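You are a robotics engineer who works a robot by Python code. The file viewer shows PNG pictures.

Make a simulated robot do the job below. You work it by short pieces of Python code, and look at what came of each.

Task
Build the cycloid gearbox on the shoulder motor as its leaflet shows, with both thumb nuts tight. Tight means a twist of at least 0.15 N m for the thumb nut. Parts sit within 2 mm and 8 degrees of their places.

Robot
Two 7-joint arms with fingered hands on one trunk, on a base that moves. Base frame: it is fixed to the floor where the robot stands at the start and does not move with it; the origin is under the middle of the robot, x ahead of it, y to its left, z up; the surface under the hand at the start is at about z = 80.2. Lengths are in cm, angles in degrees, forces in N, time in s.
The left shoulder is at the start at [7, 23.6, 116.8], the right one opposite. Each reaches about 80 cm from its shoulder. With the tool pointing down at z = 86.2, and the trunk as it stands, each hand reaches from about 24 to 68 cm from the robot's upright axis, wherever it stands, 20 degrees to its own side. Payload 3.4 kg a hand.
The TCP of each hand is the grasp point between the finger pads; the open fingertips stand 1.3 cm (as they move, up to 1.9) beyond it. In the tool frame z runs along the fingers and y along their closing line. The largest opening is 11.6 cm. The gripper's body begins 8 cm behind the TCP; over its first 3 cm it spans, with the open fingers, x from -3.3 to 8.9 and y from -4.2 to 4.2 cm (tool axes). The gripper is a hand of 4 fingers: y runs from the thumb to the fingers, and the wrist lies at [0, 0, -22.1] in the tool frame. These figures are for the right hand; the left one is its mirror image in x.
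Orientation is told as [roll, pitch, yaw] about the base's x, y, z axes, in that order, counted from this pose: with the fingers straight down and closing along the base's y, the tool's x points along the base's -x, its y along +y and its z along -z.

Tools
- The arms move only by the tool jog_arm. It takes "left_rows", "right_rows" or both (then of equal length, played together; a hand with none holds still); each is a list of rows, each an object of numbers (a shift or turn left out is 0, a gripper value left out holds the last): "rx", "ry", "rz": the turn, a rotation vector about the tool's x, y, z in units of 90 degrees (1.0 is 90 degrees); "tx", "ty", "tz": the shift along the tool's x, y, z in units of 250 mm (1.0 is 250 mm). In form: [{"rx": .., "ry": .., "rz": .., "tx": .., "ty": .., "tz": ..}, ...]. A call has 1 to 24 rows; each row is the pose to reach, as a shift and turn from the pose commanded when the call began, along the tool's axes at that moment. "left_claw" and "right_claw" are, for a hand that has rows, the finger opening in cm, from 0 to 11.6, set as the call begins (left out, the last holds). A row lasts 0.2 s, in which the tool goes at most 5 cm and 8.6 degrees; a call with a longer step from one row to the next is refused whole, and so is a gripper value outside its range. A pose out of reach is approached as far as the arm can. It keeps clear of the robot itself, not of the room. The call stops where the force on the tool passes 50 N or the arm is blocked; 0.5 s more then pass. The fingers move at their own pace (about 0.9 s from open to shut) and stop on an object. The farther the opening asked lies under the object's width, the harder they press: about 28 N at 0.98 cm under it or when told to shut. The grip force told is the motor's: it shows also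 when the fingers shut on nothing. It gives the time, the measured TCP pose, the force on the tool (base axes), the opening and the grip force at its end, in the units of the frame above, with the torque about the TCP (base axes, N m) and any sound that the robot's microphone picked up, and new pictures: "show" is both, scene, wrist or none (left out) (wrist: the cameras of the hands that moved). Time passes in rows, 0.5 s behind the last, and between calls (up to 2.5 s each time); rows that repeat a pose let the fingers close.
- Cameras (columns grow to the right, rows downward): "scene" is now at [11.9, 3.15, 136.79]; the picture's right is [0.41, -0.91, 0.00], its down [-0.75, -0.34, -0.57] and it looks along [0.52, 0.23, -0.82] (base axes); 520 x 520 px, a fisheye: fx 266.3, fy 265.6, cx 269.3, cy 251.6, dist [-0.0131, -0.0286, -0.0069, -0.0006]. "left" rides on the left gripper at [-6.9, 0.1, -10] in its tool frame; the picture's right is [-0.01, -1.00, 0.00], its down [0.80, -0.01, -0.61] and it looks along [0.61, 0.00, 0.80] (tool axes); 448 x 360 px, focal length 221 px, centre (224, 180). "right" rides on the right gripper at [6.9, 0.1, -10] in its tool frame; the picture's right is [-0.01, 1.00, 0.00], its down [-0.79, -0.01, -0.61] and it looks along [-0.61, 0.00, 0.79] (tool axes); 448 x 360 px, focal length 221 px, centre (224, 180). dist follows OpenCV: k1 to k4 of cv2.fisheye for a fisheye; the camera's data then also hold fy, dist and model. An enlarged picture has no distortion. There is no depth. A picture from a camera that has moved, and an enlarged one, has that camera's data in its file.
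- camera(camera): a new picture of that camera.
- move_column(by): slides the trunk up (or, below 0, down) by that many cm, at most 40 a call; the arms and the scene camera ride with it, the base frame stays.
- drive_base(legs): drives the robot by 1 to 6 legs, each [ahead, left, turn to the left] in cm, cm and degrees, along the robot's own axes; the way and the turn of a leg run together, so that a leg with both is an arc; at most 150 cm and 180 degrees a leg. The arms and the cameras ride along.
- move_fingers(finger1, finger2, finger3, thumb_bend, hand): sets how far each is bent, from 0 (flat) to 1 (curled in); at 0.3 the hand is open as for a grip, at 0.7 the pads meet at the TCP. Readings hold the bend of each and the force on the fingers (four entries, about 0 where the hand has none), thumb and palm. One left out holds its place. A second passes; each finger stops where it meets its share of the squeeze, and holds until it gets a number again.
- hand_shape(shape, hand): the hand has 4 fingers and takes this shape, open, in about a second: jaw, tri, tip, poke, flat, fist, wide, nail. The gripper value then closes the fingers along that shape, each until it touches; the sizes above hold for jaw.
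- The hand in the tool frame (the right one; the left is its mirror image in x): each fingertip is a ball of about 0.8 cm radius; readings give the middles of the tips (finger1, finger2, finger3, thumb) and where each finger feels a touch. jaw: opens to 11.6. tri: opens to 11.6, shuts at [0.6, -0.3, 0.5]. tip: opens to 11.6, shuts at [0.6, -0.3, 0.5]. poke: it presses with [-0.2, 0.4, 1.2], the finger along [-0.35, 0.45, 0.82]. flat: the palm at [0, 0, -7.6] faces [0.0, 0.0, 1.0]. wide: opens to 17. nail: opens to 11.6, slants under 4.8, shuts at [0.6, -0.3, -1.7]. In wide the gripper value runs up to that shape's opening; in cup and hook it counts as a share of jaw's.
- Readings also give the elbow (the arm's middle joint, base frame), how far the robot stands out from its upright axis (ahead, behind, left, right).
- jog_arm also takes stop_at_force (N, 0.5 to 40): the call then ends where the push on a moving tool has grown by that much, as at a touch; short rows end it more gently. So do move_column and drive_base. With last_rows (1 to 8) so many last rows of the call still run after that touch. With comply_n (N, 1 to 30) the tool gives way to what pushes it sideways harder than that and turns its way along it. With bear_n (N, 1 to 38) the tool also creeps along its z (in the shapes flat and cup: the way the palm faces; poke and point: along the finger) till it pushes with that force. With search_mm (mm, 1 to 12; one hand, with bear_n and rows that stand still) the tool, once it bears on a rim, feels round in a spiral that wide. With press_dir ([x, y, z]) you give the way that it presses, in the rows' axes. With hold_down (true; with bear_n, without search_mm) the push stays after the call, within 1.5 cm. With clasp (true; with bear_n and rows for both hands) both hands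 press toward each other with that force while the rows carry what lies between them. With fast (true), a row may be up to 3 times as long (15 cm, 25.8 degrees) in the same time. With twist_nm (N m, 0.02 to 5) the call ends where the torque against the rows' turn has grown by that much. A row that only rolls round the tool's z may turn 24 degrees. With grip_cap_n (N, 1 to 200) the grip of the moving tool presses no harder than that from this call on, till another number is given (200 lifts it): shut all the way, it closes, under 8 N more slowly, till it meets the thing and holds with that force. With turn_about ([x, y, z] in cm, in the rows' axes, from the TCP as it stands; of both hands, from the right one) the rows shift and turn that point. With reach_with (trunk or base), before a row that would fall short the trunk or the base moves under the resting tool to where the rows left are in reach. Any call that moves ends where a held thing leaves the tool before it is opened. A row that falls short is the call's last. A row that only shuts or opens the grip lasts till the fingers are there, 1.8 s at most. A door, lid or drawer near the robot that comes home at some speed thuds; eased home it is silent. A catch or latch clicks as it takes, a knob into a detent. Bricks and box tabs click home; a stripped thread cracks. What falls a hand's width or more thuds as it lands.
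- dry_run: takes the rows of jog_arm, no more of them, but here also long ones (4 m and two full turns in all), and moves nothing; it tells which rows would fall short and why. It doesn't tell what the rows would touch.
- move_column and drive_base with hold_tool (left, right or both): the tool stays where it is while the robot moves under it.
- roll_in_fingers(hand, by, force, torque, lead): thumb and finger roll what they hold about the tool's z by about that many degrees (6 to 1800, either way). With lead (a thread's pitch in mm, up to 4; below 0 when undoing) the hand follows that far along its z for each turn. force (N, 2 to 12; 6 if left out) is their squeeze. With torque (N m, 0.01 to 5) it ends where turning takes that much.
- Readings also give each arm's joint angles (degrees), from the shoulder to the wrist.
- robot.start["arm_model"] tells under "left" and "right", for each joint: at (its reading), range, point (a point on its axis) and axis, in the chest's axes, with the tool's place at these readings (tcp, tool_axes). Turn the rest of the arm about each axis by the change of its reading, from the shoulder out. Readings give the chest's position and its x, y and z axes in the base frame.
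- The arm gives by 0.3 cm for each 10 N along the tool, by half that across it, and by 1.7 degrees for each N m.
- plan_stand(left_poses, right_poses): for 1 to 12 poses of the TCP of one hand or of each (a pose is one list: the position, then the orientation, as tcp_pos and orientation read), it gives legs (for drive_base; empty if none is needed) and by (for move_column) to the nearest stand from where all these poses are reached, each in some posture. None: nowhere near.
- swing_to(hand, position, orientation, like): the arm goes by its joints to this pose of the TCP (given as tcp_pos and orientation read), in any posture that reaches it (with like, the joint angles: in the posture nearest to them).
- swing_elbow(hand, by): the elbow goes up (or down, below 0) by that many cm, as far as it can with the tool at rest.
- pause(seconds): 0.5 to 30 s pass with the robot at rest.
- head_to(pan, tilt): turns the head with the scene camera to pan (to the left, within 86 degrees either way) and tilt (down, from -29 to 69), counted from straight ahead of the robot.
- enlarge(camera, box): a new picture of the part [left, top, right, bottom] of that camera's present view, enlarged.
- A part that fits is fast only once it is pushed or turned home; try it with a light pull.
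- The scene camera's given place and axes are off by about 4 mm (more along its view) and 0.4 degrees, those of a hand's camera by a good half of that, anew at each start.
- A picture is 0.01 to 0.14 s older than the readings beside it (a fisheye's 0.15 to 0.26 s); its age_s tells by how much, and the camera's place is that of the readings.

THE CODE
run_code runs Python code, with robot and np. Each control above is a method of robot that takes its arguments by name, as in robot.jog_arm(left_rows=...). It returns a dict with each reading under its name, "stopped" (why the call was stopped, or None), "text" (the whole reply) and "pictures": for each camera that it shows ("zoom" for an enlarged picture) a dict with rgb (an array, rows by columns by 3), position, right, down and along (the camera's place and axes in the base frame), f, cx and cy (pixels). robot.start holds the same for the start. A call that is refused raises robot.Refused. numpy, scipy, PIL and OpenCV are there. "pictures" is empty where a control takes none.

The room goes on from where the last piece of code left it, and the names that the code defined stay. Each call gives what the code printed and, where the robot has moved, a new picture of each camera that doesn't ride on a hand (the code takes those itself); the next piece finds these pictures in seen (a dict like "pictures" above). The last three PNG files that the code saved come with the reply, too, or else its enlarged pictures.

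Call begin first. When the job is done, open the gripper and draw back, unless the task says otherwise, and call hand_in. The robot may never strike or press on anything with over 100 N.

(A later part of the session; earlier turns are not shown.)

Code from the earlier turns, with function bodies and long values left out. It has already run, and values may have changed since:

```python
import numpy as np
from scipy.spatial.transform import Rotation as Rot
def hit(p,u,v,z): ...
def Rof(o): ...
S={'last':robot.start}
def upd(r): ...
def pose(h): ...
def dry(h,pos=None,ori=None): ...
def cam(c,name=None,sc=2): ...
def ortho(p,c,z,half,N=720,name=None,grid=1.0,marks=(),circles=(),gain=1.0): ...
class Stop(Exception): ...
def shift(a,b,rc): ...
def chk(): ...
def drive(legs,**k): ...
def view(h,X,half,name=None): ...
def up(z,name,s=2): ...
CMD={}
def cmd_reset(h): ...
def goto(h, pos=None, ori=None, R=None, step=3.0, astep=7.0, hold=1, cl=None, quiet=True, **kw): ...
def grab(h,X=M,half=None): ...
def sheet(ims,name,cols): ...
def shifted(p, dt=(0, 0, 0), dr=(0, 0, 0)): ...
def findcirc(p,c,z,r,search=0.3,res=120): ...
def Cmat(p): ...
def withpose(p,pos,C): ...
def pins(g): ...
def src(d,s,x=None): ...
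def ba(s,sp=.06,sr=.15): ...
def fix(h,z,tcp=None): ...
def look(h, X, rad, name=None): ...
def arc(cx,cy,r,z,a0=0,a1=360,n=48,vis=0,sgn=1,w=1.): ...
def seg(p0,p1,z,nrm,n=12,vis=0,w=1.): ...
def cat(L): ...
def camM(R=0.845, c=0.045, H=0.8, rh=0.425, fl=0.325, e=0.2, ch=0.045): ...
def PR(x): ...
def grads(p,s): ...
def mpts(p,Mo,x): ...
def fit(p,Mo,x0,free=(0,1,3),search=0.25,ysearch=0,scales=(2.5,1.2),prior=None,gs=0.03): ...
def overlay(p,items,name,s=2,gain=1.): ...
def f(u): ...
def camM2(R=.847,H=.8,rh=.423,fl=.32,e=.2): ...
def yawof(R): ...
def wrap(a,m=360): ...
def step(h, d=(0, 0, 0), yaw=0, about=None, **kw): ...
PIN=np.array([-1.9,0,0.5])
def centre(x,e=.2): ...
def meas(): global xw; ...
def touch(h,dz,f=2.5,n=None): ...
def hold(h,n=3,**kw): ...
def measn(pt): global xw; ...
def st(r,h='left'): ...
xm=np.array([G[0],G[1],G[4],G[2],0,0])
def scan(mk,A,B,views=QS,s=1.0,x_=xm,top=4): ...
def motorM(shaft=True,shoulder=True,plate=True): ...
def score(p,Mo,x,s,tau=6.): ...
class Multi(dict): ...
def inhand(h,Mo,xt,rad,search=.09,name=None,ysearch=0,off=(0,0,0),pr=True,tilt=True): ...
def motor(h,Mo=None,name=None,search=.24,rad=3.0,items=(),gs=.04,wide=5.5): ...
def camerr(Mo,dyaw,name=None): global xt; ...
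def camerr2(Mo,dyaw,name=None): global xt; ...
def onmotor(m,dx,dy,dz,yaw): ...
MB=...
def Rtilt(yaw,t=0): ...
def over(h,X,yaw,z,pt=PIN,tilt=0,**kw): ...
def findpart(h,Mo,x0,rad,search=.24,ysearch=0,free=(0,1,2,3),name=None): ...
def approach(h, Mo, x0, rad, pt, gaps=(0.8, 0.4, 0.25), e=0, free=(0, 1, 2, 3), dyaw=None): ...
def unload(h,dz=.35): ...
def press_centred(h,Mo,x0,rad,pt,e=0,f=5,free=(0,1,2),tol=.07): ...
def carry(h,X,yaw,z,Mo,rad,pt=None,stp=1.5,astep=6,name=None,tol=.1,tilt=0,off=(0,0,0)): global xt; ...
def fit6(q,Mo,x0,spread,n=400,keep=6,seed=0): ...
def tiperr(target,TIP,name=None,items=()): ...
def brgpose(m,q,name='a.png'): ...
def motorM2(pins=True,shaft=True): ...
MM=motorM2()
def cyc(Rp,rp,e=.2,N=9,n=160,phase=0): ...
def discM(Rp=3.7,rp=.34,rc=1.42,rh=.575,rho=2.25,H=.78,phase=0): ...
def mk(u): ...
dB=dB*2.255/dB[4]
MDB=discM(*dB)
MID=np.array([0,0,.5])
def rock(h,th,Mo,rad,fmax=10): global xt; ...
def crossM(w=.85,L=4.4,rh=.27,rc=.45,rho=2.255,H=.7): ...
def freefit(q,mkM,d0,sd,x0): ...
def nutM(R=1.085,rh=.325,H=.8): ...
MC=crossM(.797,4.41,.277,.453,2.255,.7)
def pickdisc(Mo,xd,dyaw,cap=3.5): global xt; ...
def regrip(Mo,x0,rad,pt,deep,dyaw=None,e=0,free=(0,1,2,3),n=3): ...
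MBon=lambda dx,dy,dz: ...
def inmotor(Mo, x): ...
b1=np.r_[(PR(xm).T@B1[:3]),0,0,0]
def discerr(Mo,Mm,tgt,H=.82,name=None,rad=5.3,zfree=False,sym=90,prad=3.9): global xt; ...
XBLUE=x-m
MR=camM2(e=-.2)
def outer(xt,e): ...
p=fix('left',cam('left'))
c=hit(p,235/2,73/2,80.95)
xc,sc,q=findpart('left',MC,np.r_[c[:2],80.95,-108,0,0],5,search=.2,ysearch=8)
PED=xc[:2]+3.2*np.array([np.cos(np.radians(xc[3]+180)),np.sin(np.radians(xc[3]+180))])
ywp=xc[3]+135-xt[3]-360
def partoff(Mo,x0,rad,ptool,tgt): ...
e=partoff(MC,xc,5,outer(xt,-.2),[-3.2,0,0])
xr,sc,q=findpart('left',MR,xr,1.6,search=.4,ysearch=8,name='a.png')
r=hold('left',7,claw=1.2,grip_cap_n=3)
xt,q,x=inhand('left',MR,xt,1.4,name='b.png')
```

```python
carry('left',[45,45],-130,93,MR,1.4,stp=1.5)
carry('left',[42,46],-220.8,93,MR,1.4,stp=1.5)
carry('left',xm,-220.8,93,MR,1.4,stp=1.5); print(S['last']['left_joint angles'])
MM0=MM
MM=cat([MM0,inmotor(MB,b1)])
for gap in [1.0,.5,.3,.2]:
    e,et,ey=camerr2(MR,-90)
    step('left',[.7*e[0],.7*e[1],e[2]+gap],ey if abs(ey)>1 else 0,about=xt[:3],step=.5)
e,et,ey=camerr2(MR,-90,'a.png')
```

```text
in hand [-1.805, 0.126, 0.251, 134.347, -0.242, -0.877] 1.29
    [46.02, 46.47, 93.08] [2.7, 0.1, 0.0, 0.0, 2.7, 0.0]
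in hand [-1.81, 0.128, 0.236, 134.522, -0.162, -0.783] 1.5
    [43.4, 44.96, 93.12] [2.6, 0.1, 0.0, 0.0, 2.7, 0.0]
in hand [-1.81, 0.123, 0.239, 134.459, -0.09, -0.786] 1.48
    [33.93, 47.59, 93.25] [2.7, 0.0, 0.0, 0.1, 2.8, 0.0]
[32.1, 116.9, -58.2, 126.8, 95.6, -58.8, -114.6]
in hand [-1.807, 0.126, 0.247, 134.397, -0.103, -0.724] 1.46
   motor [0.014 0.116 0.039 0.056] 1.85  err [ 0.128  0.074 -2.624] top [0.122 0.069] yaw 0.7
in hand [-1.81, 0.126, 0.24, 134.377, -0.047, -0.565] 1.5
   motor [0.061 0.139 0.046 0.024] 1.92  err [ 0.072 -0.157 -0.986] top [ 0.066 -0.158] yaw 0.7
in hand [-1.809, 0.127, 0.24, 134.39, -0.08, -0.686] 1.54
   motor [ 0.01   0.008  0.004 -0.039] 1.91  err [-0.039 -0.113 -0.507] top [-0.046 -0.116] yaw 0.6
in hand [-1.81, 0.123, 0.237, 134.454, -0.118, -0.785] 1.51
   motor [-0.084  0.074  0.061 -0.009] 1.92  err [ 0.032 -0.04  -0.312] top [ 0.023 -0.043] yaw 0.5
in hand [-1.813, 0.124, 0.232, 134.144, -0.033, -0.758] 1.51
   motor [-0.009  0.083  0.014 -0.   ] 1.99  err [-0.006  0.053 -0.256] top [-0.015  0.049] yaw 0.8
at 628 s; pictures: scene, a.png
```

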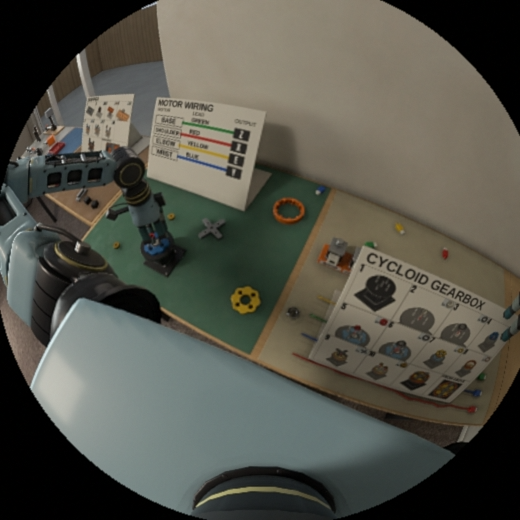

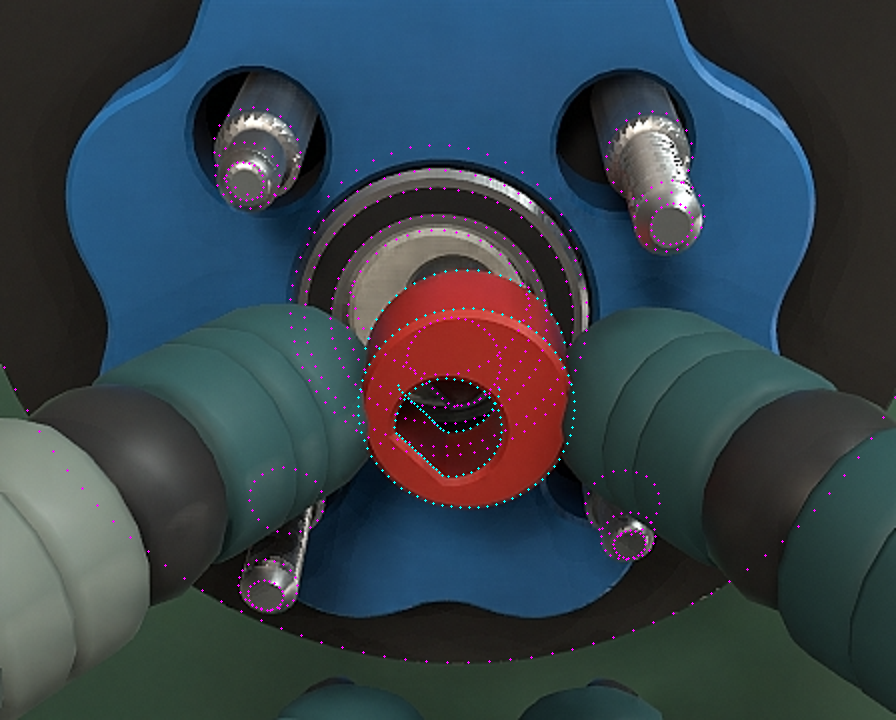

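```python
MM=MM0
z0_=xt[2]
for dz in [-.15,-.15,-.15,-.2,-.25,-.25]:
    r=step('left',[.5*e[0],.5*e[1],dz],step=.08,stop_at_force=3); print(r['left_wrist_force'],r['left_finger forces'])
    e,et,ey=camerr2(MR,-90,'a.png')
    if xt[2]<z0_-.08 or np.abs(xt[4:]).max()>5: print('pushed'); break
```

```text
[0.0, 0.0, 0.8] [2.7, 0.0, 0.1, 0.0, 2.8, 0.0]
in hand [-1.811, 0.127, 0.232, 134.45, -0.092, -0.668] 1.49
   motor [ 0.079  0.04   0.067 -0.13 ] 2.05  err [-0.013  0.099 -0.076] top [-0.02   0.097] yaw 0.4
[-1.1, 0.0, 0.7] [2.5, 0.0, 0.1, 0.0, 2.5, 0.1]
in hand [-1.811, 0.127, 0.229, 134.478, -0.053, -0.47] 1.52
   motor [ 0.046  0.045 -0.038  0.135] 2.07  err [0.039 0.028 0.047] top [0.033 0.028] yaw 0.6
[-0.8, 0.0, 0.9] [2.9, 0.0, 0.1, 0.0, 2.5, 0.0]
in hand [-1.797, 0.13, 0.244, 134.682, 3.013, -0.841] 1.51
   motor [ 0.061 -0.     0.004  0.095] 2.04  err [-0.01  -0.015  0.238] top [-0.054  0.009] yaw 0.4
[-0.3, 0.4, -0.3] [2.8, 0.1, 0.0, 0.1, 2.6, 0.0]
in hand [-1.8, 0.131, 0.246, 134.505, 3.641, -0.737] 1.46
   motor [0.003 0.004 0.021 0.048] 2.07  err [ 0.003 -0.025  0.394] top [-0.047  0.007] yaw 0.5
[-0.6, -0.2, 0.3] [2.7, 0.1, 0.0, 0.0, 2.4, 0.1]
in hand [-1.836, 0.146, 0.223, 135.381, 1.106, -0.412] 1.5
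   motor [-0.056 -0.009  0.032  0.037] 2.2  err [ 0.001 -0.001  0.685] top [-0.017  0.011] yaw -0.3
[0.5, 0.8, 2.2] [2.5, 0.0, 0.1, 0.0, 2.6, 0.0]
in hand [-1.847, 0.14, 0.22, 134.388, -0.124, -0.739] 1.58
   motor [-0.025  0.044  0.021 -0.016] 2.39  err [0.006 0.018 0.873] top [-0.001  0.014] yaw 0.7
at 634 s; pictures: scene, a.png
```

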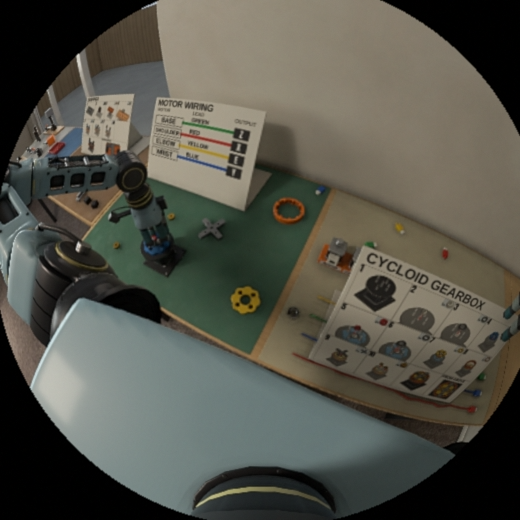

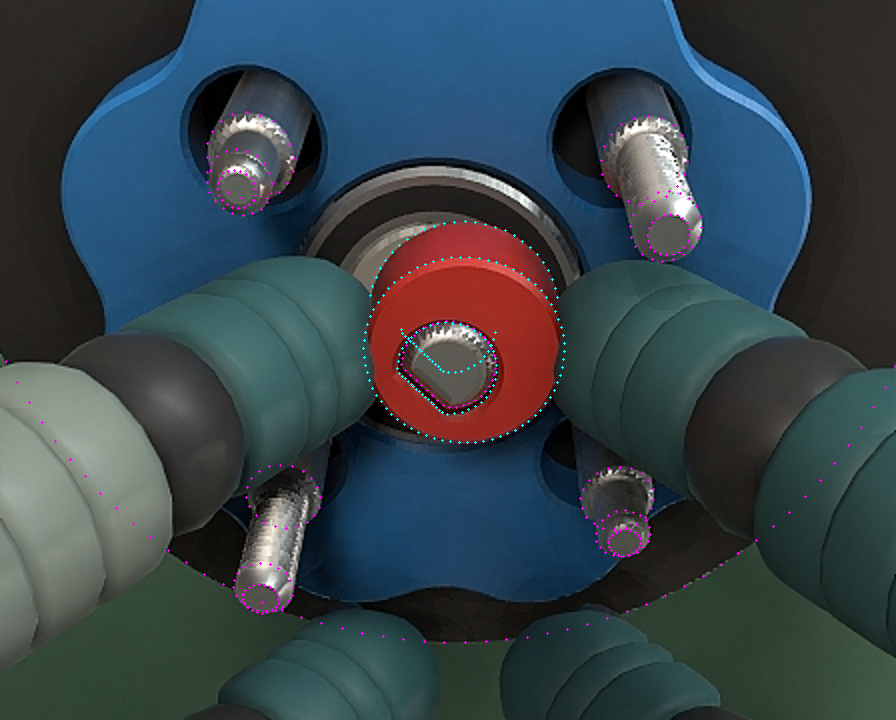

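```python
r=touch('left',.45,f=2.5)
r=hold('left',4,claw=2.6)
cmd_reset('left'); step('left',[0,0,4],step=1); hold('left',3,claw=5)
m,sc,q=motor('left'); qz=look('left',m[:3]+[0,0,-.8],1.6)
x,sc=fit(qz,MR,onmotor(m,0,0,-.8,-90),search=.06,free=(0,1,2,3)); print((x-m).round(3),sc,centre(x,-.2)-m[:3]); RC=PR(m).T@(centre(x,-.2)-m[:3])
overlay(q,[(MM,m),(MR,x)],'a.png')
```

```text
t 635.3 stop stopped in row 4 (left hand): the force on the tool changed by as much as was asked; the commanded pose now lies on the row's line, as far along as the tool got pos [34.07, 47.42, 89.48] ori [-0.3, -0.3, 139.1] F [-0.8, 1.3, -0.4] T [0.01, -0.02, 0.0] w 1.44 gf 3.0
[ -0.005  -0.008  -0.807 -87.927   0.      0.   ] 1.381406771200276 [-0.02670098  0.1908661  -0.80691283]
at 639 s; pictures: scene, a.png
```

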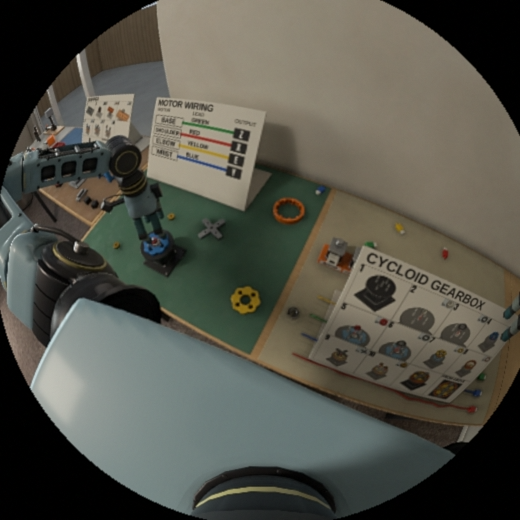

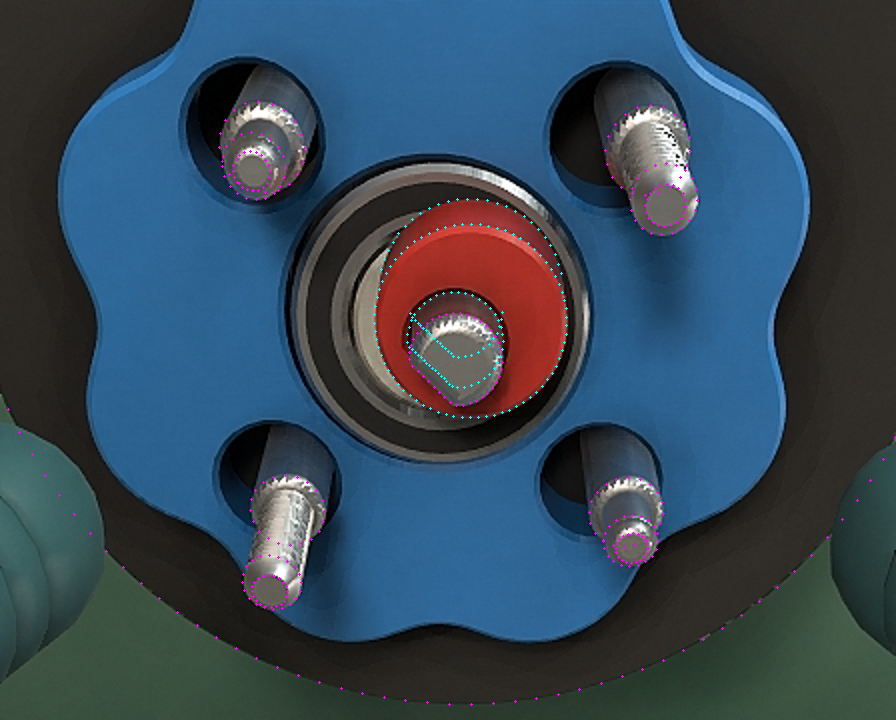

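```python
r=over('left',[38,38],-170,98,pt=[0,0,0],cl=3.6)
r=over('left',[36.2,17],-155,95); print(r['left_elbow'],r['left_joint angles'])
r=over('left',[36.2,13],-155,91); print(r['left_elbow'],r['left_joint angles'])
p=fix('left',cam('left','a.png'))
ortho(p,[37,9],80.4,9,name='b.png',grid=2,gain=1.3)
```

```text
[27.52, 45.81, 110.76] [49.8, 51.1, -59.1, 135.3, 70.9, -105.1, 10.3]
[28.96, 42.3, 107.56] [48.0, 42.3, -66.0, 129.8, 62.2, -103.5, 13.1]
at 645 s; pictures: scene, a.png, b.png
```

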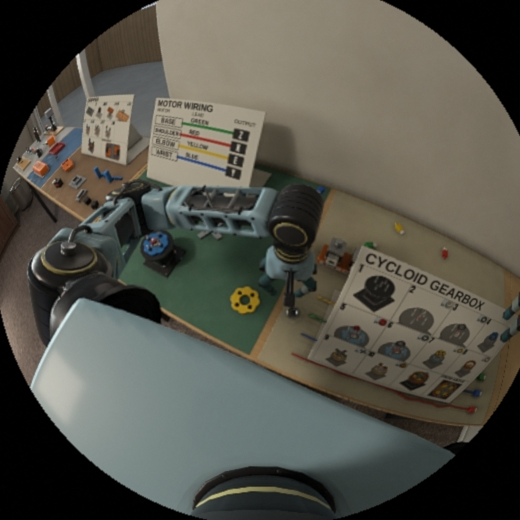

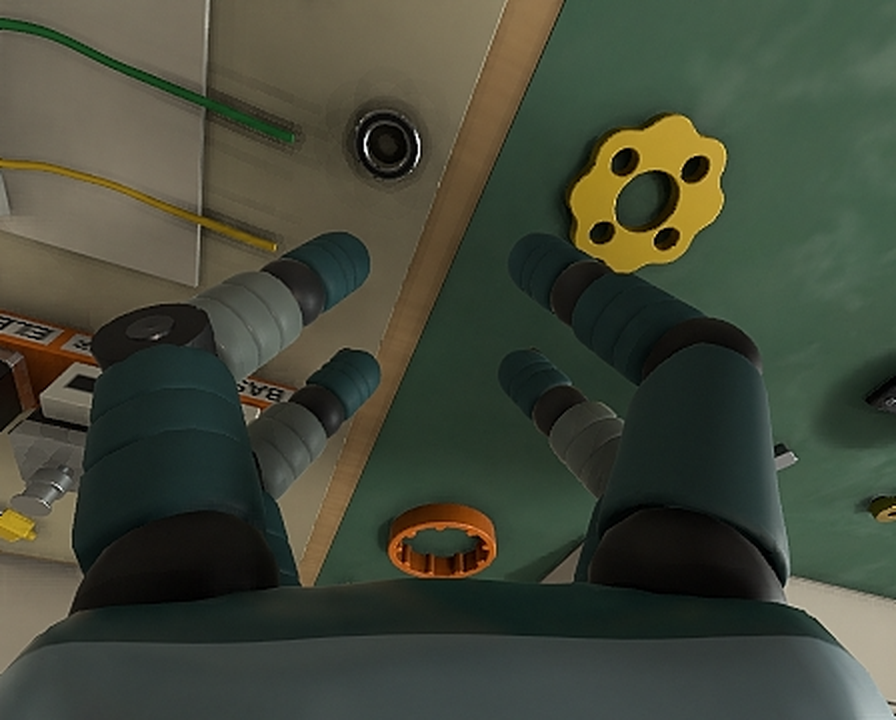

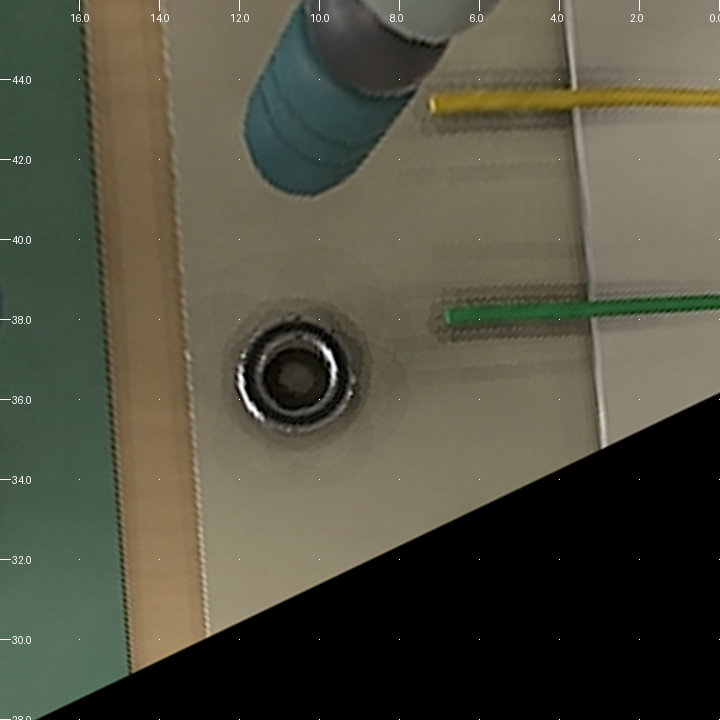

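```python
r=upd(robot.swing_elbow(hand='left',by=9)); print(r['left_elbow'],r['left_joint angles']); cmd_reset('left')
xb=np.array([36.5,10.65,81.05,0,0,0])
r=over('left',xb,-143,86,tilt=.7,step=1.5,stop_at_force=3); print(r['left_elbow'])
xb,sc,q=findpart('left',MB,xb,2.0,free=(0,1)); print(xb,sc)
r=over('left',xb,-143,83,tilt=.7,step=1,cl=3.5,stop_at_force=3); print(r['left_elbow'])
x=approach('left',MB,xb,2.0,PIN,gaps=(.9,.55,.4),free=(0,1,2))
press_centred('left',MB,xb,2.0,PIN,f=4)
r=hold('left',6,claw=2.35,grip_cap_n=2.2,bear_n=4); st(r)
r=hold('left',6,bear_n=6); st(r)
xt,q,x=inhand('left',MB,np.r_[-1.9,0,.55,0,.7,0],1.9,search=.21,name='a.png')
unload('left',.75); r=hold('left',2); st(r)
xt,q,x=inhand('left',MB,xt,1.9,name='b.png'); cmd_reset('left')
```

```text
[32.51, 43.85, 116.46] [76.4, 46.1, -93.9, 129.8, 73.7, -85.6, 20.2]
[33.67, 41.19, 113.5]
[36.47954431 10.62647477 81.05        0.          0.          0.        ] 1.8423501421097106
[33.16, 40.76, 112.19]
  off [0.04  0.064 1.388] 0 1.97
  off [0.02  0.05  0.926] 0 1.97
  off [-0.03   0.113  0.46 ] 0 1.96
  off [-0.017  0.003  0.333] 0 1.96
t 654.1 stop stopped in row 6 (left hand): the force on the tool changed by as much as was asked; the commanded pose now lies on the row's line, as far along as the tool got pos [37.99, 11.6, 81.61] ori [-0.3, 0.6, -143.1] F [0.2, 0.4, 1.3] T [-0.05, -0.02, 0.02] w 3.67 gf 0.0
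  pressed [-0.045 -0.068  0.075] tool [-0.076  0.027 -0.076] 1.96
t 658.7 stop stopped in row 6 (left hand): the force on the tool changed by as much as was asked; the commanded pose now lies on the row's line, as far along as the tool got pos [38.1, 11.66, 81.59] ori [-0.3, 0.6, -143.2] F [-0.5, -0.6, 0.7] T [-0.06, 0.04, -0.04] w 3.6 gf 0.1
  pressed [ 0.005 -0.101  0.079] tool [-0.056  0.083 -0.079] 1.96
z 81.65 Fz [0.39, -1.04, 4.48] w 2.4 gf 2.5 ff [4.5, 0.1, 0.0, 0.0, 3.8, 0.1] 
   tips [[-1.89, 2.19, 0.59], [1.9, 1.88, 0.42], [1.98, -1.8, 0.44], [-1.9, -1.95, 0.61]] 
   touch [[-1.98, 2.04, 1.09], None, None, [-1.93, -1.55, 0.86]]
z 81.63 Fz [0.96, -0.42, 5.41] w 2.47 gf 1.8 ff [5.3, 0.0, 0.0, 0.0, 5.4, 0.1] 
   tips [[-1.84, 2.16, 0.44], [1.9, 1.88, 0.42], [1.91, -1.65, 0.35], [-1.81, -1.88, 0.37]] 
   touch [[-2.04, 2.02, 1.05], None, None, [-1.98, -1.87, 1.05]]
in hand [-1.847, 0.121, 0.556, -1.725, 0.559, -0.222] 1.92
z 82.15 Fz [-0.04, -0.19, 0.43] w 2.44 gf 2.2 ff [1.8, 0.0, 0.1, 0.0, 1.8, 0.0] 
   tips [[-1.87, 2.03, 0.4], [1.9, 1.88, 0.42], [1.94, -1.72, 0.46], [-1.75, -2.02, 0.58]] 
   touch [[-2.01, 1.51, 0.51], None, None, [-1.76, -1.27, 0.65]]
in hand [-1.848, 0.072, 0.597, 2.89, 0.777, -1.707] 1.81
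at 664 s; pictures: scene, a.png, b.png
```

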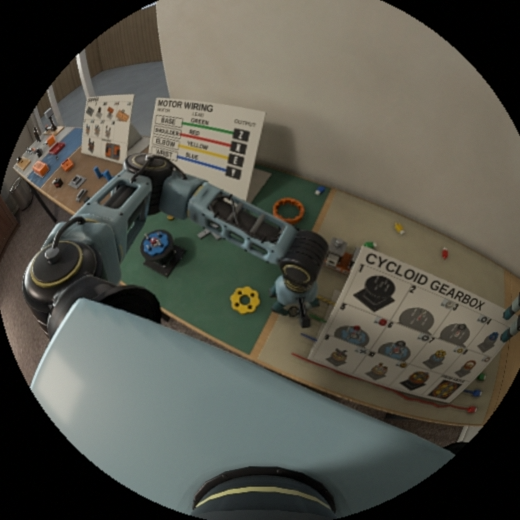

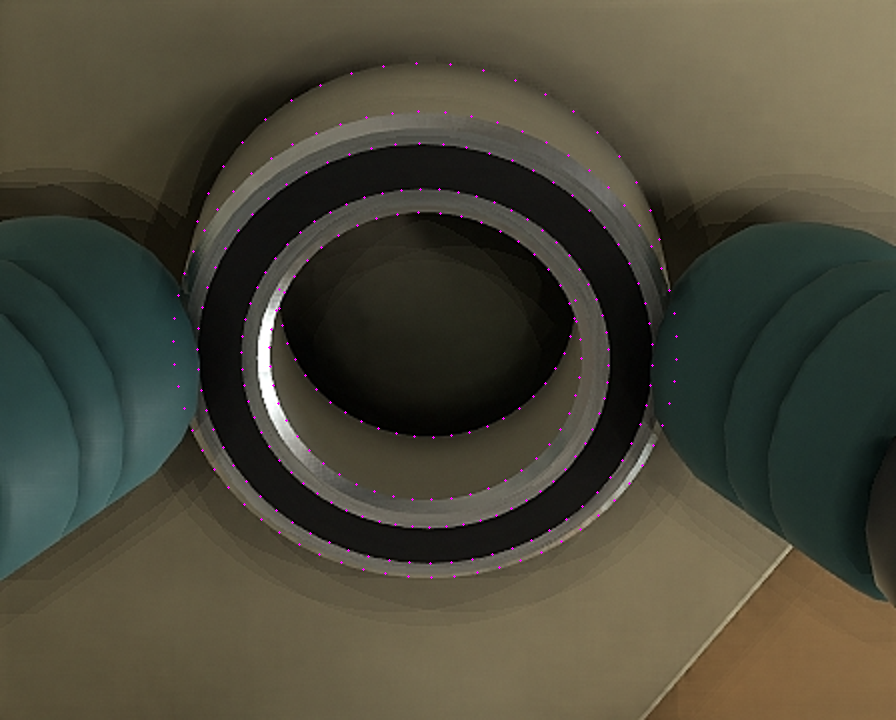

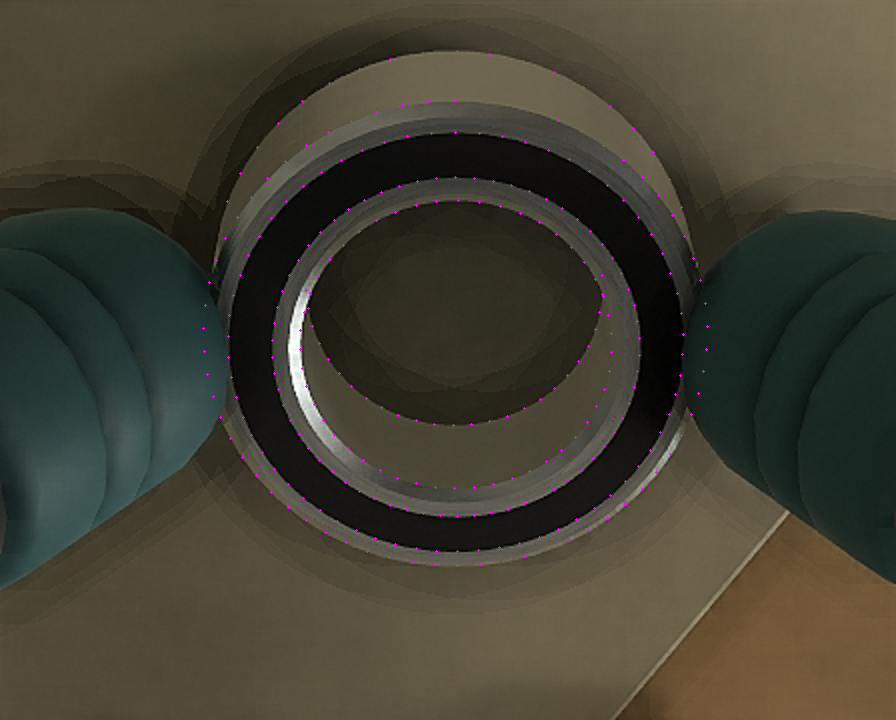

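```python
carry('left',[41,17],-143,82.05,MB,1.9,stp=1.2,tilt=.7)
carry('left',[43,26],-130,82.05,MB,1.9,stp=1.2,tilt=.7)
carry('left',[44,31],-110,82.75,MB,1.9,stp=1.2,tilt=.7)
PED=xc[:2]+2.85*np.array([np.cos(np.radians(xc[3]+180)),np.sin(np.radians(xc[3]+180))])
carry('left',PED,xc[3],82.75,MB,1.9,stp=1.2,tilt=.7)
e=partoff(MC,xc,5,xt[:3],[-2.85,0,0])
step('left',[.7*e[0],.7*e[1],e[2]+.94],step=.1)
r=hold('left',4,claw=3.6)
x=regrip(MB,np.r_[PED,81.9,0,0,0],2.0,PIN,.33,free=(0,1,2),n=4)
r=hold('left',7,claw=2.2,grip_cap_n=3.5); st(r)
xt,q,x=inhand('left',MB,np.r_[-1.9,0,.17,0,0.7,0],1.9,search=.21)
step('left',[0,0,.6],hold=2); st(S['last']); xt,q,x=inhand('left',MB,xt,1.9,name='b.png')
```

```text
in hand [-1.852, 0.083, 0.567, 6.248, 0.766, -0.345] 2.03
    [42.21, 18.27, 81.86] [1.9, 0.0, 0.1, 0.0, 1.9, 0.1]
in hand [-1.853, 0.083, 0.571, 5.079, 0.762, -0.206] 2.08
    [44.25, 27.51, 82.04] [1.9, 0.0, 0.1, 0.0, 1.9, 0.1]
in hand [-1.853, 0.084, 0.576, 5.148, 0.765, -0.22] 1.99
    [44.58, 32.73, 82.62] [1.9, 0.0, 0.1, 0.1, 1.8, 0.1]
in hand [-1.853, 0.086, 0.586, 6.071, 0.839, -0.133] 1.92
    [48.71, 46.76, 82.57] [1.9, 0.1, 0.0, 0.0, 1.9, 0.0]
  err [ 0.08 -0.01 -0.99] 1.62
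  off [-0.118 -0.02   0.431] 0 1.98
  off [-0.09  -0.029  0.056] 0 1.98
  off [ 0.003 -0.087  0.006] 0 2.01
  off [-0.013 -0.049 -0.019] 0 2.03
z 82.03 Fz [0.02, 0.02, -0.12] w 2.33 gf 2.5 ff [3.4, 0.0, 0.1, 0.0, 3.3, 0.0] 
   tips [[-1.89, 2.05, 0.45], [1.85, 1.5, 0.25], [1.91, -1.43, 0.41], [-1.75, -1.86, 0.37]] 
   touch [[-1.95, 1.52, 0.48], None, None, [-1.74, -1.28, 0.38]]
in hand [-1.877, 0.083, 0.077, -7.844, 0.428, 2.61] 2.01
z 82.49 Fz [-0.15, -0.11, -0.21] w 2.33 gf 3.1 ff [3.4, 0.0, 0.0, 0.0, 3.5, 0.0] 
   tips [[-1.89, 2.05, 0.45], [1.85, 1.5, 0.25], [1.91, -1.43, 0.41], [-1.75, -1.86, 0.37]] 
   touch [[-1.88, 1.5, 0.46], None, None, [-1.84, -1.34, 0.44]]
in hand [-1.876, 0.083, 0.079, -7.792, 0.4, 2.635] 1.95
at 680 s; pictures: scene, b.png
```

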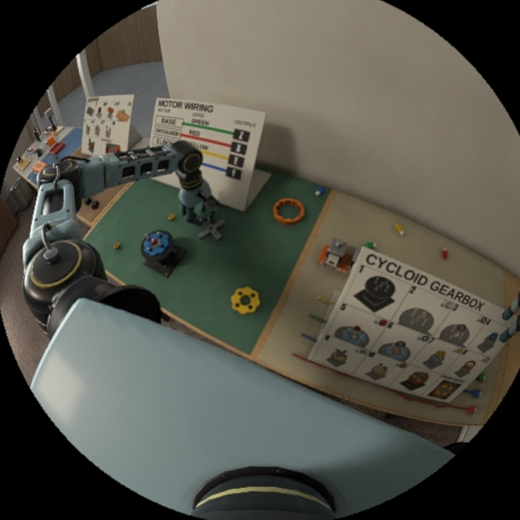

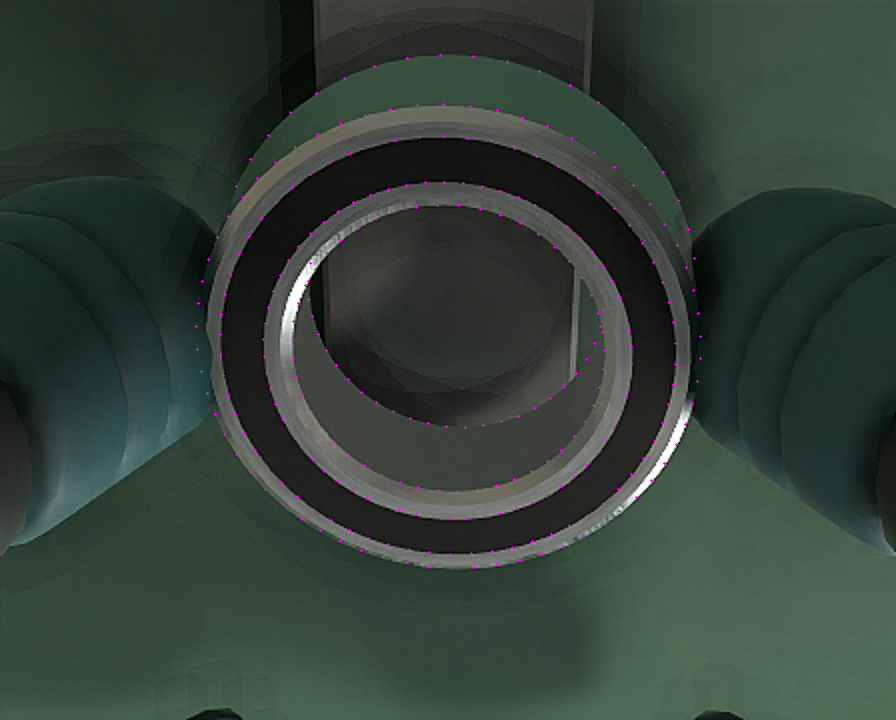

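```python
def Rtilt(yaw,t=0):
    t=np.atleast_1d(t); a=t[1] if len(t)>1 else 0
    return Rof([0,0,yaw])@Rot.from_euler('y',t[0],degrees=True).as_matrix()@Rot.from_euler('x',a,degrees=True).as_matrix()
xt[3]=0; lv=(xt[4],-xt[5])
carry('left',[45,45],-130.8,93,MB,1.9,stp=1.5,tilt=lv)
carry('left',onmotor(xm,RC[0],RC[1],0,0),-130.8,93,MB,1.9,stp=1.5,tilt=lv)
MM2=cat([MM0,inmotor(MDB,np.r_[PR(xm).T@XBLUE[:3],XBLUE[3],0,0])])
def brgerr(name=None):
    global xt
    xt,q,x=inhand('left',MB,xt,1.9); xt[3]=0
    m,sc,q2=motor('left',name=name,items=[(MB,x)])
    T=onmotor(m,RC[0],RC[1],-.76,0)[:3]; e=T-(x[:3]+PR(x)@[0,0,-.9])
    print('   motor',(m-xm)[:4].round(3),round(sc,2),'err',e.round(3),'tilt',x[4:].round(1),S['last']['left_wrist_force'],S['last']['left_finger forces']); return e
for gap in [1.2,.6,.35,.2]:
    e=brgerr(); step('left',[.7*e[0],.7*e[1],e[2]+gap],step=.5)
e=brgerr('a.png')
```

```text
in hand [-1.876, 0.081, 0.075, 2.642, 0.409, 2.411] 1.81
    [46.0, 46.55, 92.62] [3.5, 0.0, 0.0, 0.1, 3.4, 0.1]
in hand [-1.872, 0.079, 0.078, 0.478, 0.517, 2.497] 1.87
    [33.48, 50.63, 92.75] [3.3, 0.0, 0.0, 0.1, 3.3, 0.0]
in hand [-1.87, 0.078, 0.081, 0.56, 0.519, 2.538] 1.88
   motor [ 0.068  0.055 -0.158 -0.454] 1.48 err [ 0.292 -0.36  -3.066] tilt [-0.5 -0.2] [-0.5, -0.2, -0.6] [3.3, 0.0, 0.0, 0.1, 3.3, 0.0]
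in hand [-1.869, 0.078, 0.08, 2.599, 0.588, 2.473] 2.02
   motor [ 0.031  0.026  0.044 -0.128] 2.31 err [ 0.055  0.053 -0.941] tilt [-0.6 -0.1] [-0.3, -0.3, -0.7] [3.4, 0.0, 0.1, 0.0, 3.2, 0.0]
in hand [-1.87, 0.078, 0.079, 2.591, 0.607, 2.474] 2.07
   motor [ 0.039 -0.027 -0.074 -0.199] 2.35 err [ 0.017  0.047 -0.543] tilt [-0.6 -0. ] [-0.3, 0.2, 0.9] [3.4, 0.0, 0.0, 0.0, 3.3, 0.0]
in hand [-1.872, 0.078, 0.076, 3.312, 0.556, 2.429] 2.04
   motor [ 0.007 -0.066  0.02   0.256] 2.34 err [-0.008 -0.037 -0.498] tilt [-0.7 -0.2] [-0.6, 0.2, -0.5] [3.3, 0.1, 0.1, 0.1, 3.3, 0.0]
in hand [-1.867, 0.077, 0.088, 2.61, 0.424, 2.488] 2.09
   motor [0.043 0.009 0.026 0.107] 2.47 err [ 0.031  0.001 -0.157] tilt [-0.5 -0.2] [-0.3, 0.4, -0.1] [3.3, 0.0, 0.1, 0.0, 3.3, 0.1]
at 688 s; pictures: scene, a.png
```

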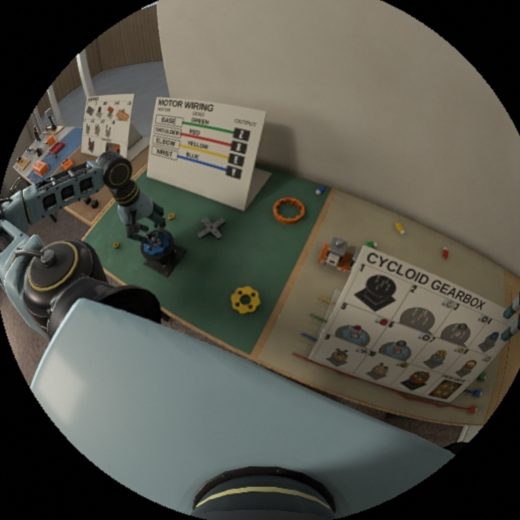

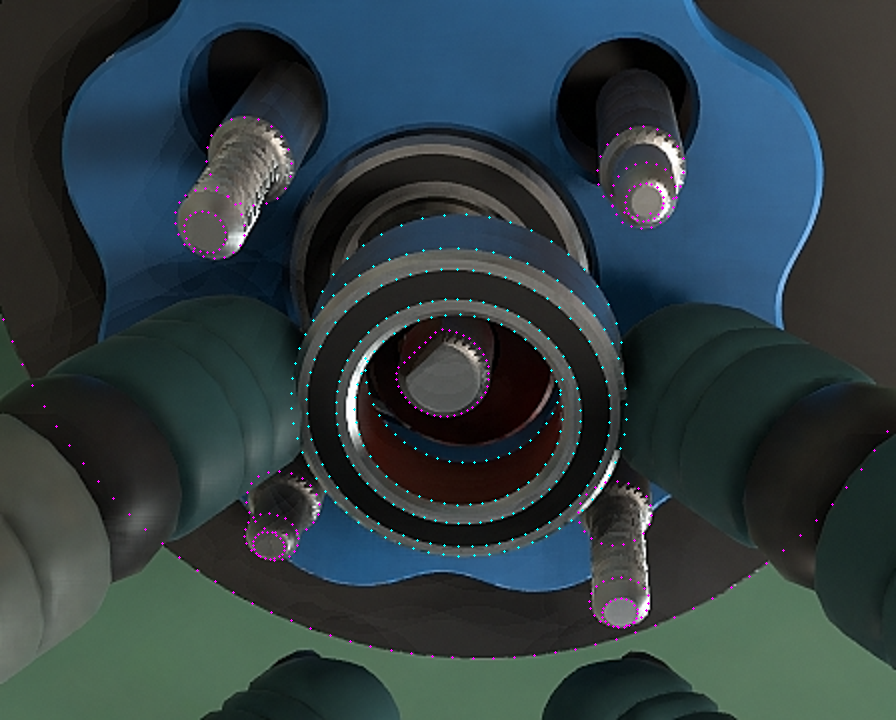

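```python
z0_=xt[2]
try:
  for dz in [-.13,-.13,-.15,-.15]:
    r=step('left',[.5*e[0],.5*e[1],dz],step=.07,stop_at_force=3)
    e=brgerr('a.png')
    if xt[2]<z0_-.08 or abs(xt[4])>5: print('pushed'); break
except Stop as s: print(s); e=brgerr('a.png')
```

```text
in hand [-1.871, 0.078, 0.076, 4.514, 0.849, 2.594] 2.11
   motor [0.04  0.061 0.023 0.199] 2.51 err [-0.062  0.091  0.036] tilt [-0.7  0.2] [-0.2, 0.0, 0.4] [3.3, 0.0, 0.0, 0.0, 3.4, 0.0]
in hand [-1.868, 0.076, 0.079, -0.635, 1.064, 2.516] 2.1
   motor [0.013 0.043 0.042 0.229] 2.54 err [-0.016  0.012  0.104] tilt [-1.   0.3] [-0.2, -0.5, 0.6] [3.4, 0.0, 0.0, 0.0, 3.4, 0.0]
in hand [-1.872, 0.076, 0.077, -0.493, 0.598, 2.482] 2.07
   motor [0.066 0.1   0.015 0.183] 2.6 err [-0.027 -0.02   0.314] tilt [-0.7 -0.1] [-0.1, 0.3, 0.1] [3.4, 0.0, 0.0, 0.0, 3.4, 0.0]
in hand [-1.87, 0.076, 0.082, 0.427, 0.513, 2.407] 2.07
   motor [ 0.073  0.091 -0.012  0.16 ] 2.59 err [-0.034 -0.016  0.311] tilt [-0.6 -0.2] [-0.6, -0.3, 0.2] [3.4, 0.0, 0.0, 0.0, 3.5, 0.0]
at 692 s; pictures: scene, a.png
```

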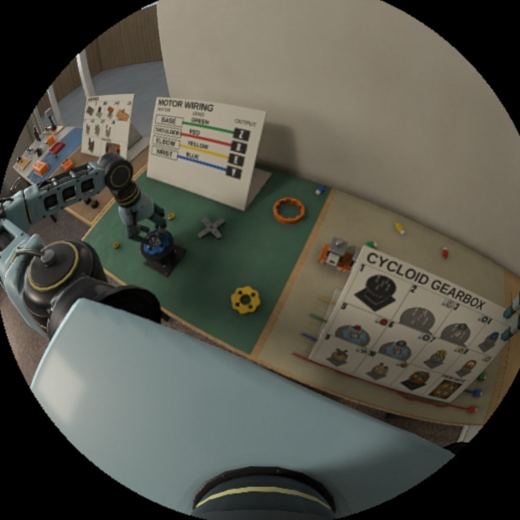

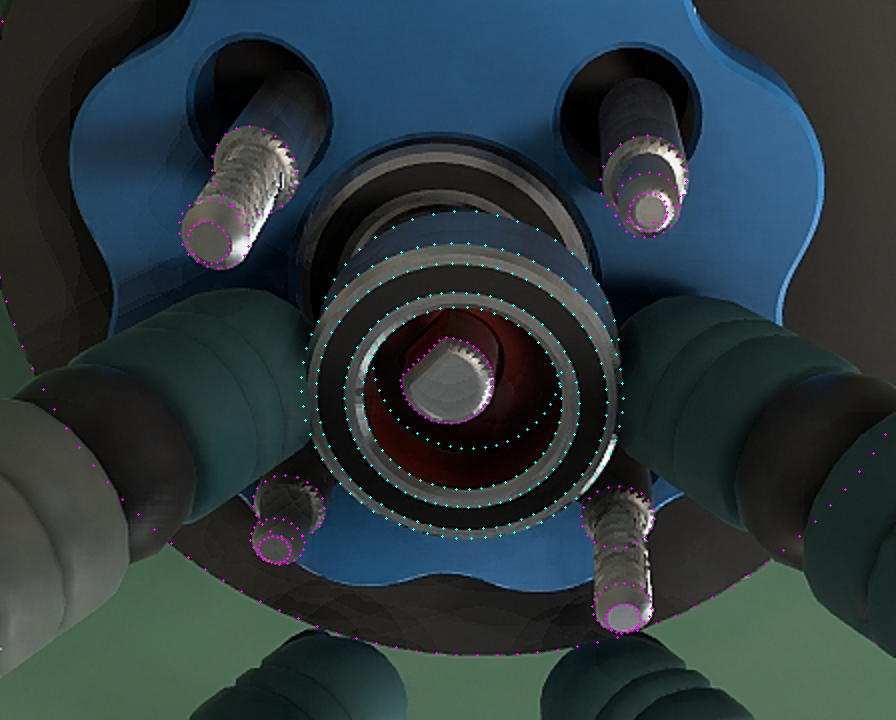

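```python
r=touch('left',.4,f=2.5); e=brgerr()
r=hold('left',4,claw=3.8)
cmd_reset('left'); step('left',[0,0,4],step=1); hold('left',3,claw=6)
m,sc,q=motor('left')
x,sc=fit(q,MB,onmotor(m,RC[0],RC[1],-.75,0),search=.09,free=(0,1,2,4,5)); print((x-m).round(3),sc); b2=np.r_[PR(m).T@(x-m)[:3],0,0,0]
overlay(q,[(MM,m),(MB,x)],'a.png')
```

```text
t 693.3 stop stopped in row 3 (left hand): the force on the tool changed by as much as was asked; the commanded pose now lies on the row's line, as far along as the tool got pos [33.71, 50.31, 89.55] ori [3.0, 0.1, -130.8] F [0.0, 0.6, -0.7] T [0.02, -0.03, 0.0] w 2.35 gf 3.3
in hand [-1.873, 0.102, 0.078, 0.031, 0.708, 2.917] 2.08
   motor [ 0.023  0.025 -0.024  0.09 ] 2.62 err [-0.007 -0.034  0.327] tilt [-0.5  0.3] [0.0, 0.6, -0.7] [3.4, 0.0, 0.0, 0.0, 3.4, 0.0]
[-0.051  0.183 -0.722  0.    -0.188 -0.079] 1.9385927353844996
at 698 s; pictures: scene, a.png
```

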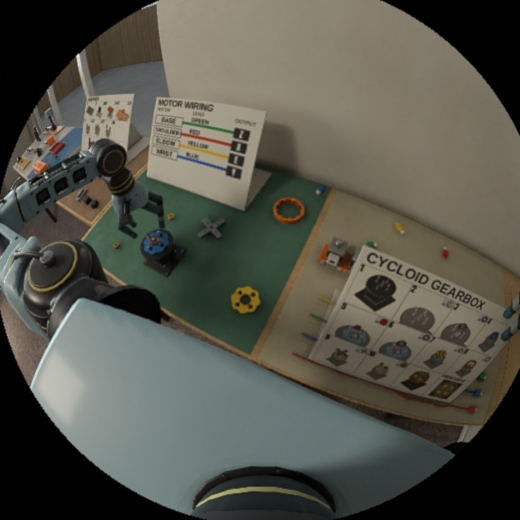

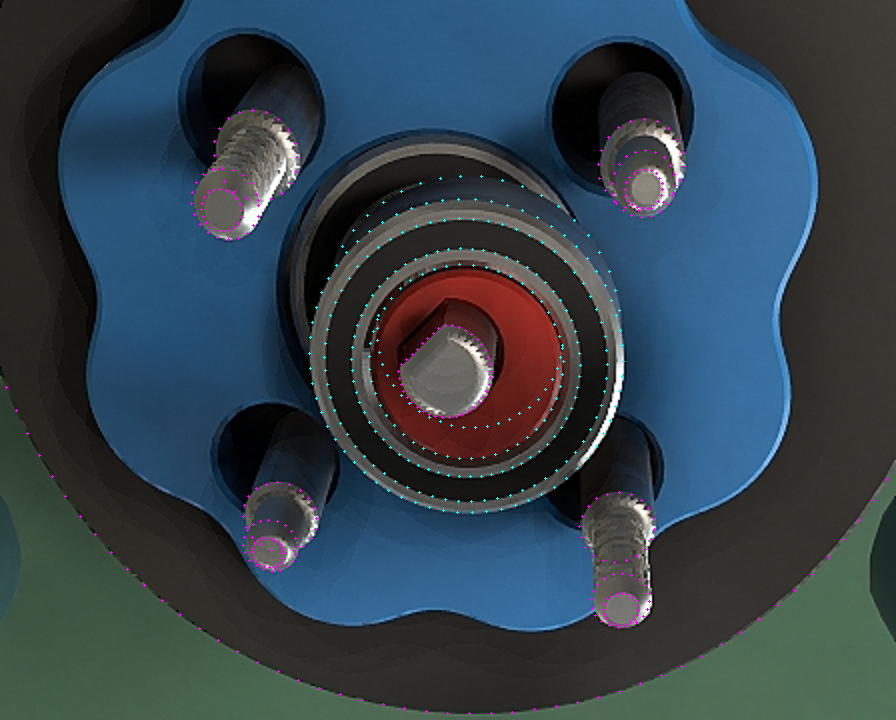

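```python
r=over('left',[38,36],-130,96,pt=[0,0,0],cl=6.6)
r=over('left',[33.5,22.5],-130,94,pt=[0,0,0]); print(r['left_elbow'],r['left_joint angles'])
r=over('left',[33.5,22.5],-130,87,pt=[1,0,0]); print(r['left_elbow'],r['left_joint angles'])
qy=look('left',[33.5,22.5,81],4.2)
MDY=discM(*dB,phase=22.5)
best=max((score(qy,MDY,np.array([33.5+a,22.3+b,81,c,0,0]),3.),a,b,c) for a in np.arange(-.6,.61,.1) for b in np.arange(-.6,.61,.1) for c in np.arange(0,90,3))
xy,sc=fit(qy,MDY,[33.5+best[1],22.3+best[2],81,best[3],0,0],search=.06,free=(0,1,2,3)); print(xy.round(3),sc)
overlay(qy,[(MDY,xy)],'a.png')
```

```text
[19.89, 52.5, 119.33] [72.2, 79.2, -84.1, 143.9, 78.7, -86.1, 25.9]
[21.13, 51.7, 116.76] [62.7, 74.4, -90.9, 139.8, 64.3, -78.7, 29.0]
[33.563 22.057 80.84  65.184  0.     0.   ] 1.9772251855195027
at 702 s; pictures: scene, a.png
```

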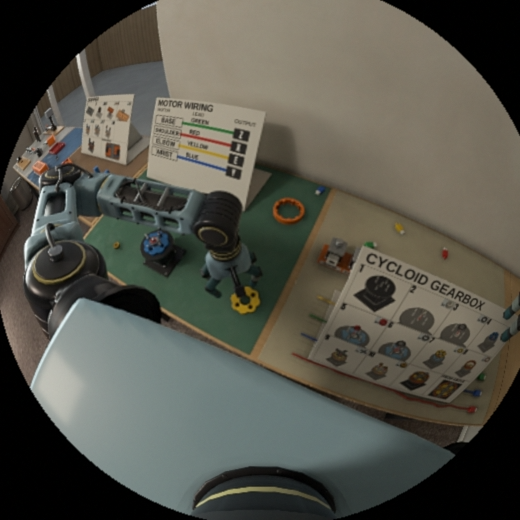

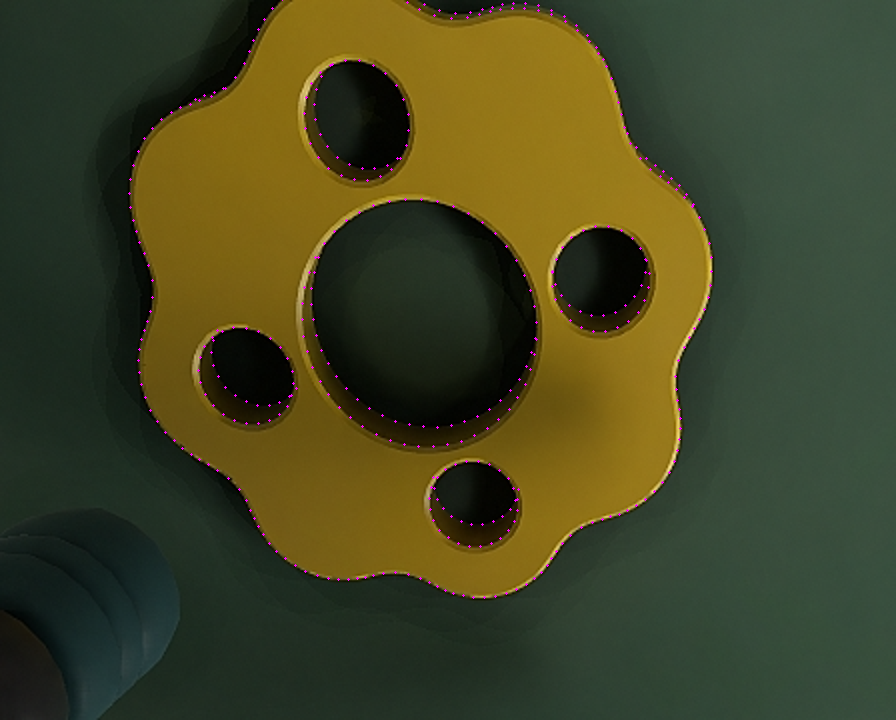

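```python
print(pose('left')[0],CMD['left'][0]); cmd_reset('left')
xy[2]=80.95
dry('left',[33.56,22.06,81.5],[0,0,xy[3]-180])
r=over('left',xy,xy[3]-180,85,pt=MID); print(r['left_tcp_pos'],r['left_joint angles'])
```

```text
[34.18 25.11 87.29] [32.85721239 21.73395556 87.        ]
every row is in reach
left fingertips at the last pose, as now bent (base frame): [[36.6, 18.7, 81.1], [38.2, 22.1, 81.1], [30.8, 25.6, 81.0], [29.2, 22.2, 81.0]]
[33.57, 22.0, 84.97] [58.5, 66.5, -91.8, 137.7, 58.3, -79.5, 50.0]
at 703 s; pictures: scene
```

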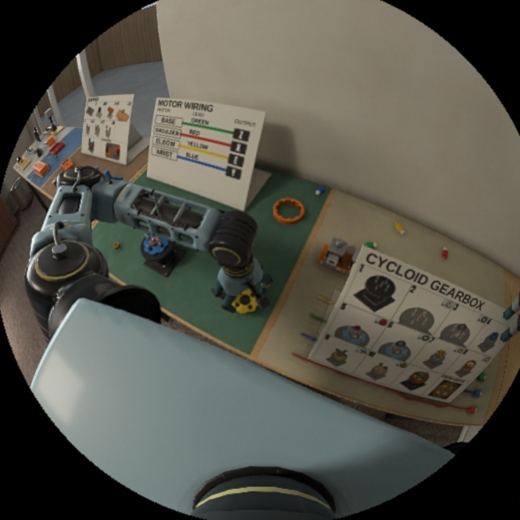

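```python
_goto=goto
def goto(h,*a,**k):
    r=_goto(h,*a,**k); d=np.linalg.norm(pose(h)[0]-CMD[h][0])
    if d>.8:
        print('SHORT by',d.round(2),r[h+'_joint angles']); cmd_reset(h); raise Stop('short')
    return r
pickdisc(MDY,xy,180)
carry('left',[41,27],xc[3],82.1,MDY,3.9,stp=1.2,tol=.15)
carry('left',[43.5,31],xc[3],82.9,MDY,3.9,stp=1.2,tol=.15)
carry('left',xc,xc[3],82.85,MDY,3.9,stp=1.2,tol=.15); print(S['last']['left_grip_width'])
e=partoff(MC,xc,5,xt[:3],[0,0,0])
step('left',[.7*e[0],.7*e[1],e[2]+.9],step=.1); print(S['last']['left_grip_width'])
r=hold('left',4,claw=6.4)
cam('left','a.png')
```

```text
off [ 0.057 -0.142  1.874] 0.3 1.84
  off [-0.047  0.08   1.031] 0.4 1.81
  off [-0.009 -0.094  0.585] 0.3 1.82
  off [ 0.044 -0.006  0.353] 0.4 1.85
t 708.8 stop stopped in row 5 (left hand): the force on the tool changed by as much as was asked; the commanded pose now lies on the row's line, as far along as the tool got pos [33.8, 22.19, 81.52] ori [-0.1, 0.0, -115.0] F [-0.9, -0.2, 1.4] T [-0.03, 0.01, 0.0] w 6.64 gf 0.0
  pressed [0.079 0.01  0.152] tool [ 0.042  0.067 -0.152] 1.85
in hand [0.017, 0.0, 0.633, -178.066, 0.348, -0.265] 1.73
z 82.22 Fz [0.01, -0.06, -0.03] w 5.31 gf 3.5 ff [2.3, 2.5, 2.4, 0.0, 2.3, 0.0] 
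   tips [[-1.9, 3.53, 0.31], [1.86, 3.33, 0.36], [1.92, -3.53, 0.49], [-1.84, -3.45, 0.37]] 
   touch [[-1.78, 2.91, 0.4], [1.84, 2.81, 0.51], [1.84, -2.84, 0.57], [-1.83, -2.85, 0.54]]
in hand [0.015, 0.001, 0.628, -178.061, 0.363, -0.235] 1.58
in hand [0.015, 0.004, 0.63, -178.116, 0.391, -0.248] 1.59
    [41.14, 27.24, 82.28] [2.2, 2.3, 2.5, 0.0, 2.3, 0.0]
in hand [0.02, 0.003, 0.64, -178.09, 0.31, -0.285] 1.53
    [43.67, 31.3, 83.01] [2.3, 2.4, 2.3, 0.1, 2.3, 0.0]
in hand [0.014, 0.005, 0.634, -178.065, 0.392, -0.24] 1.56
    [47.12, 42.26, 82.78] [2.3, 2.4, 2.5, 0.0, 2.2, 0.0]
5.31
  err [ 0.03 -0.04 -1.19] 0.71
5.31
at 724 s; pictures: scene, a.png
```

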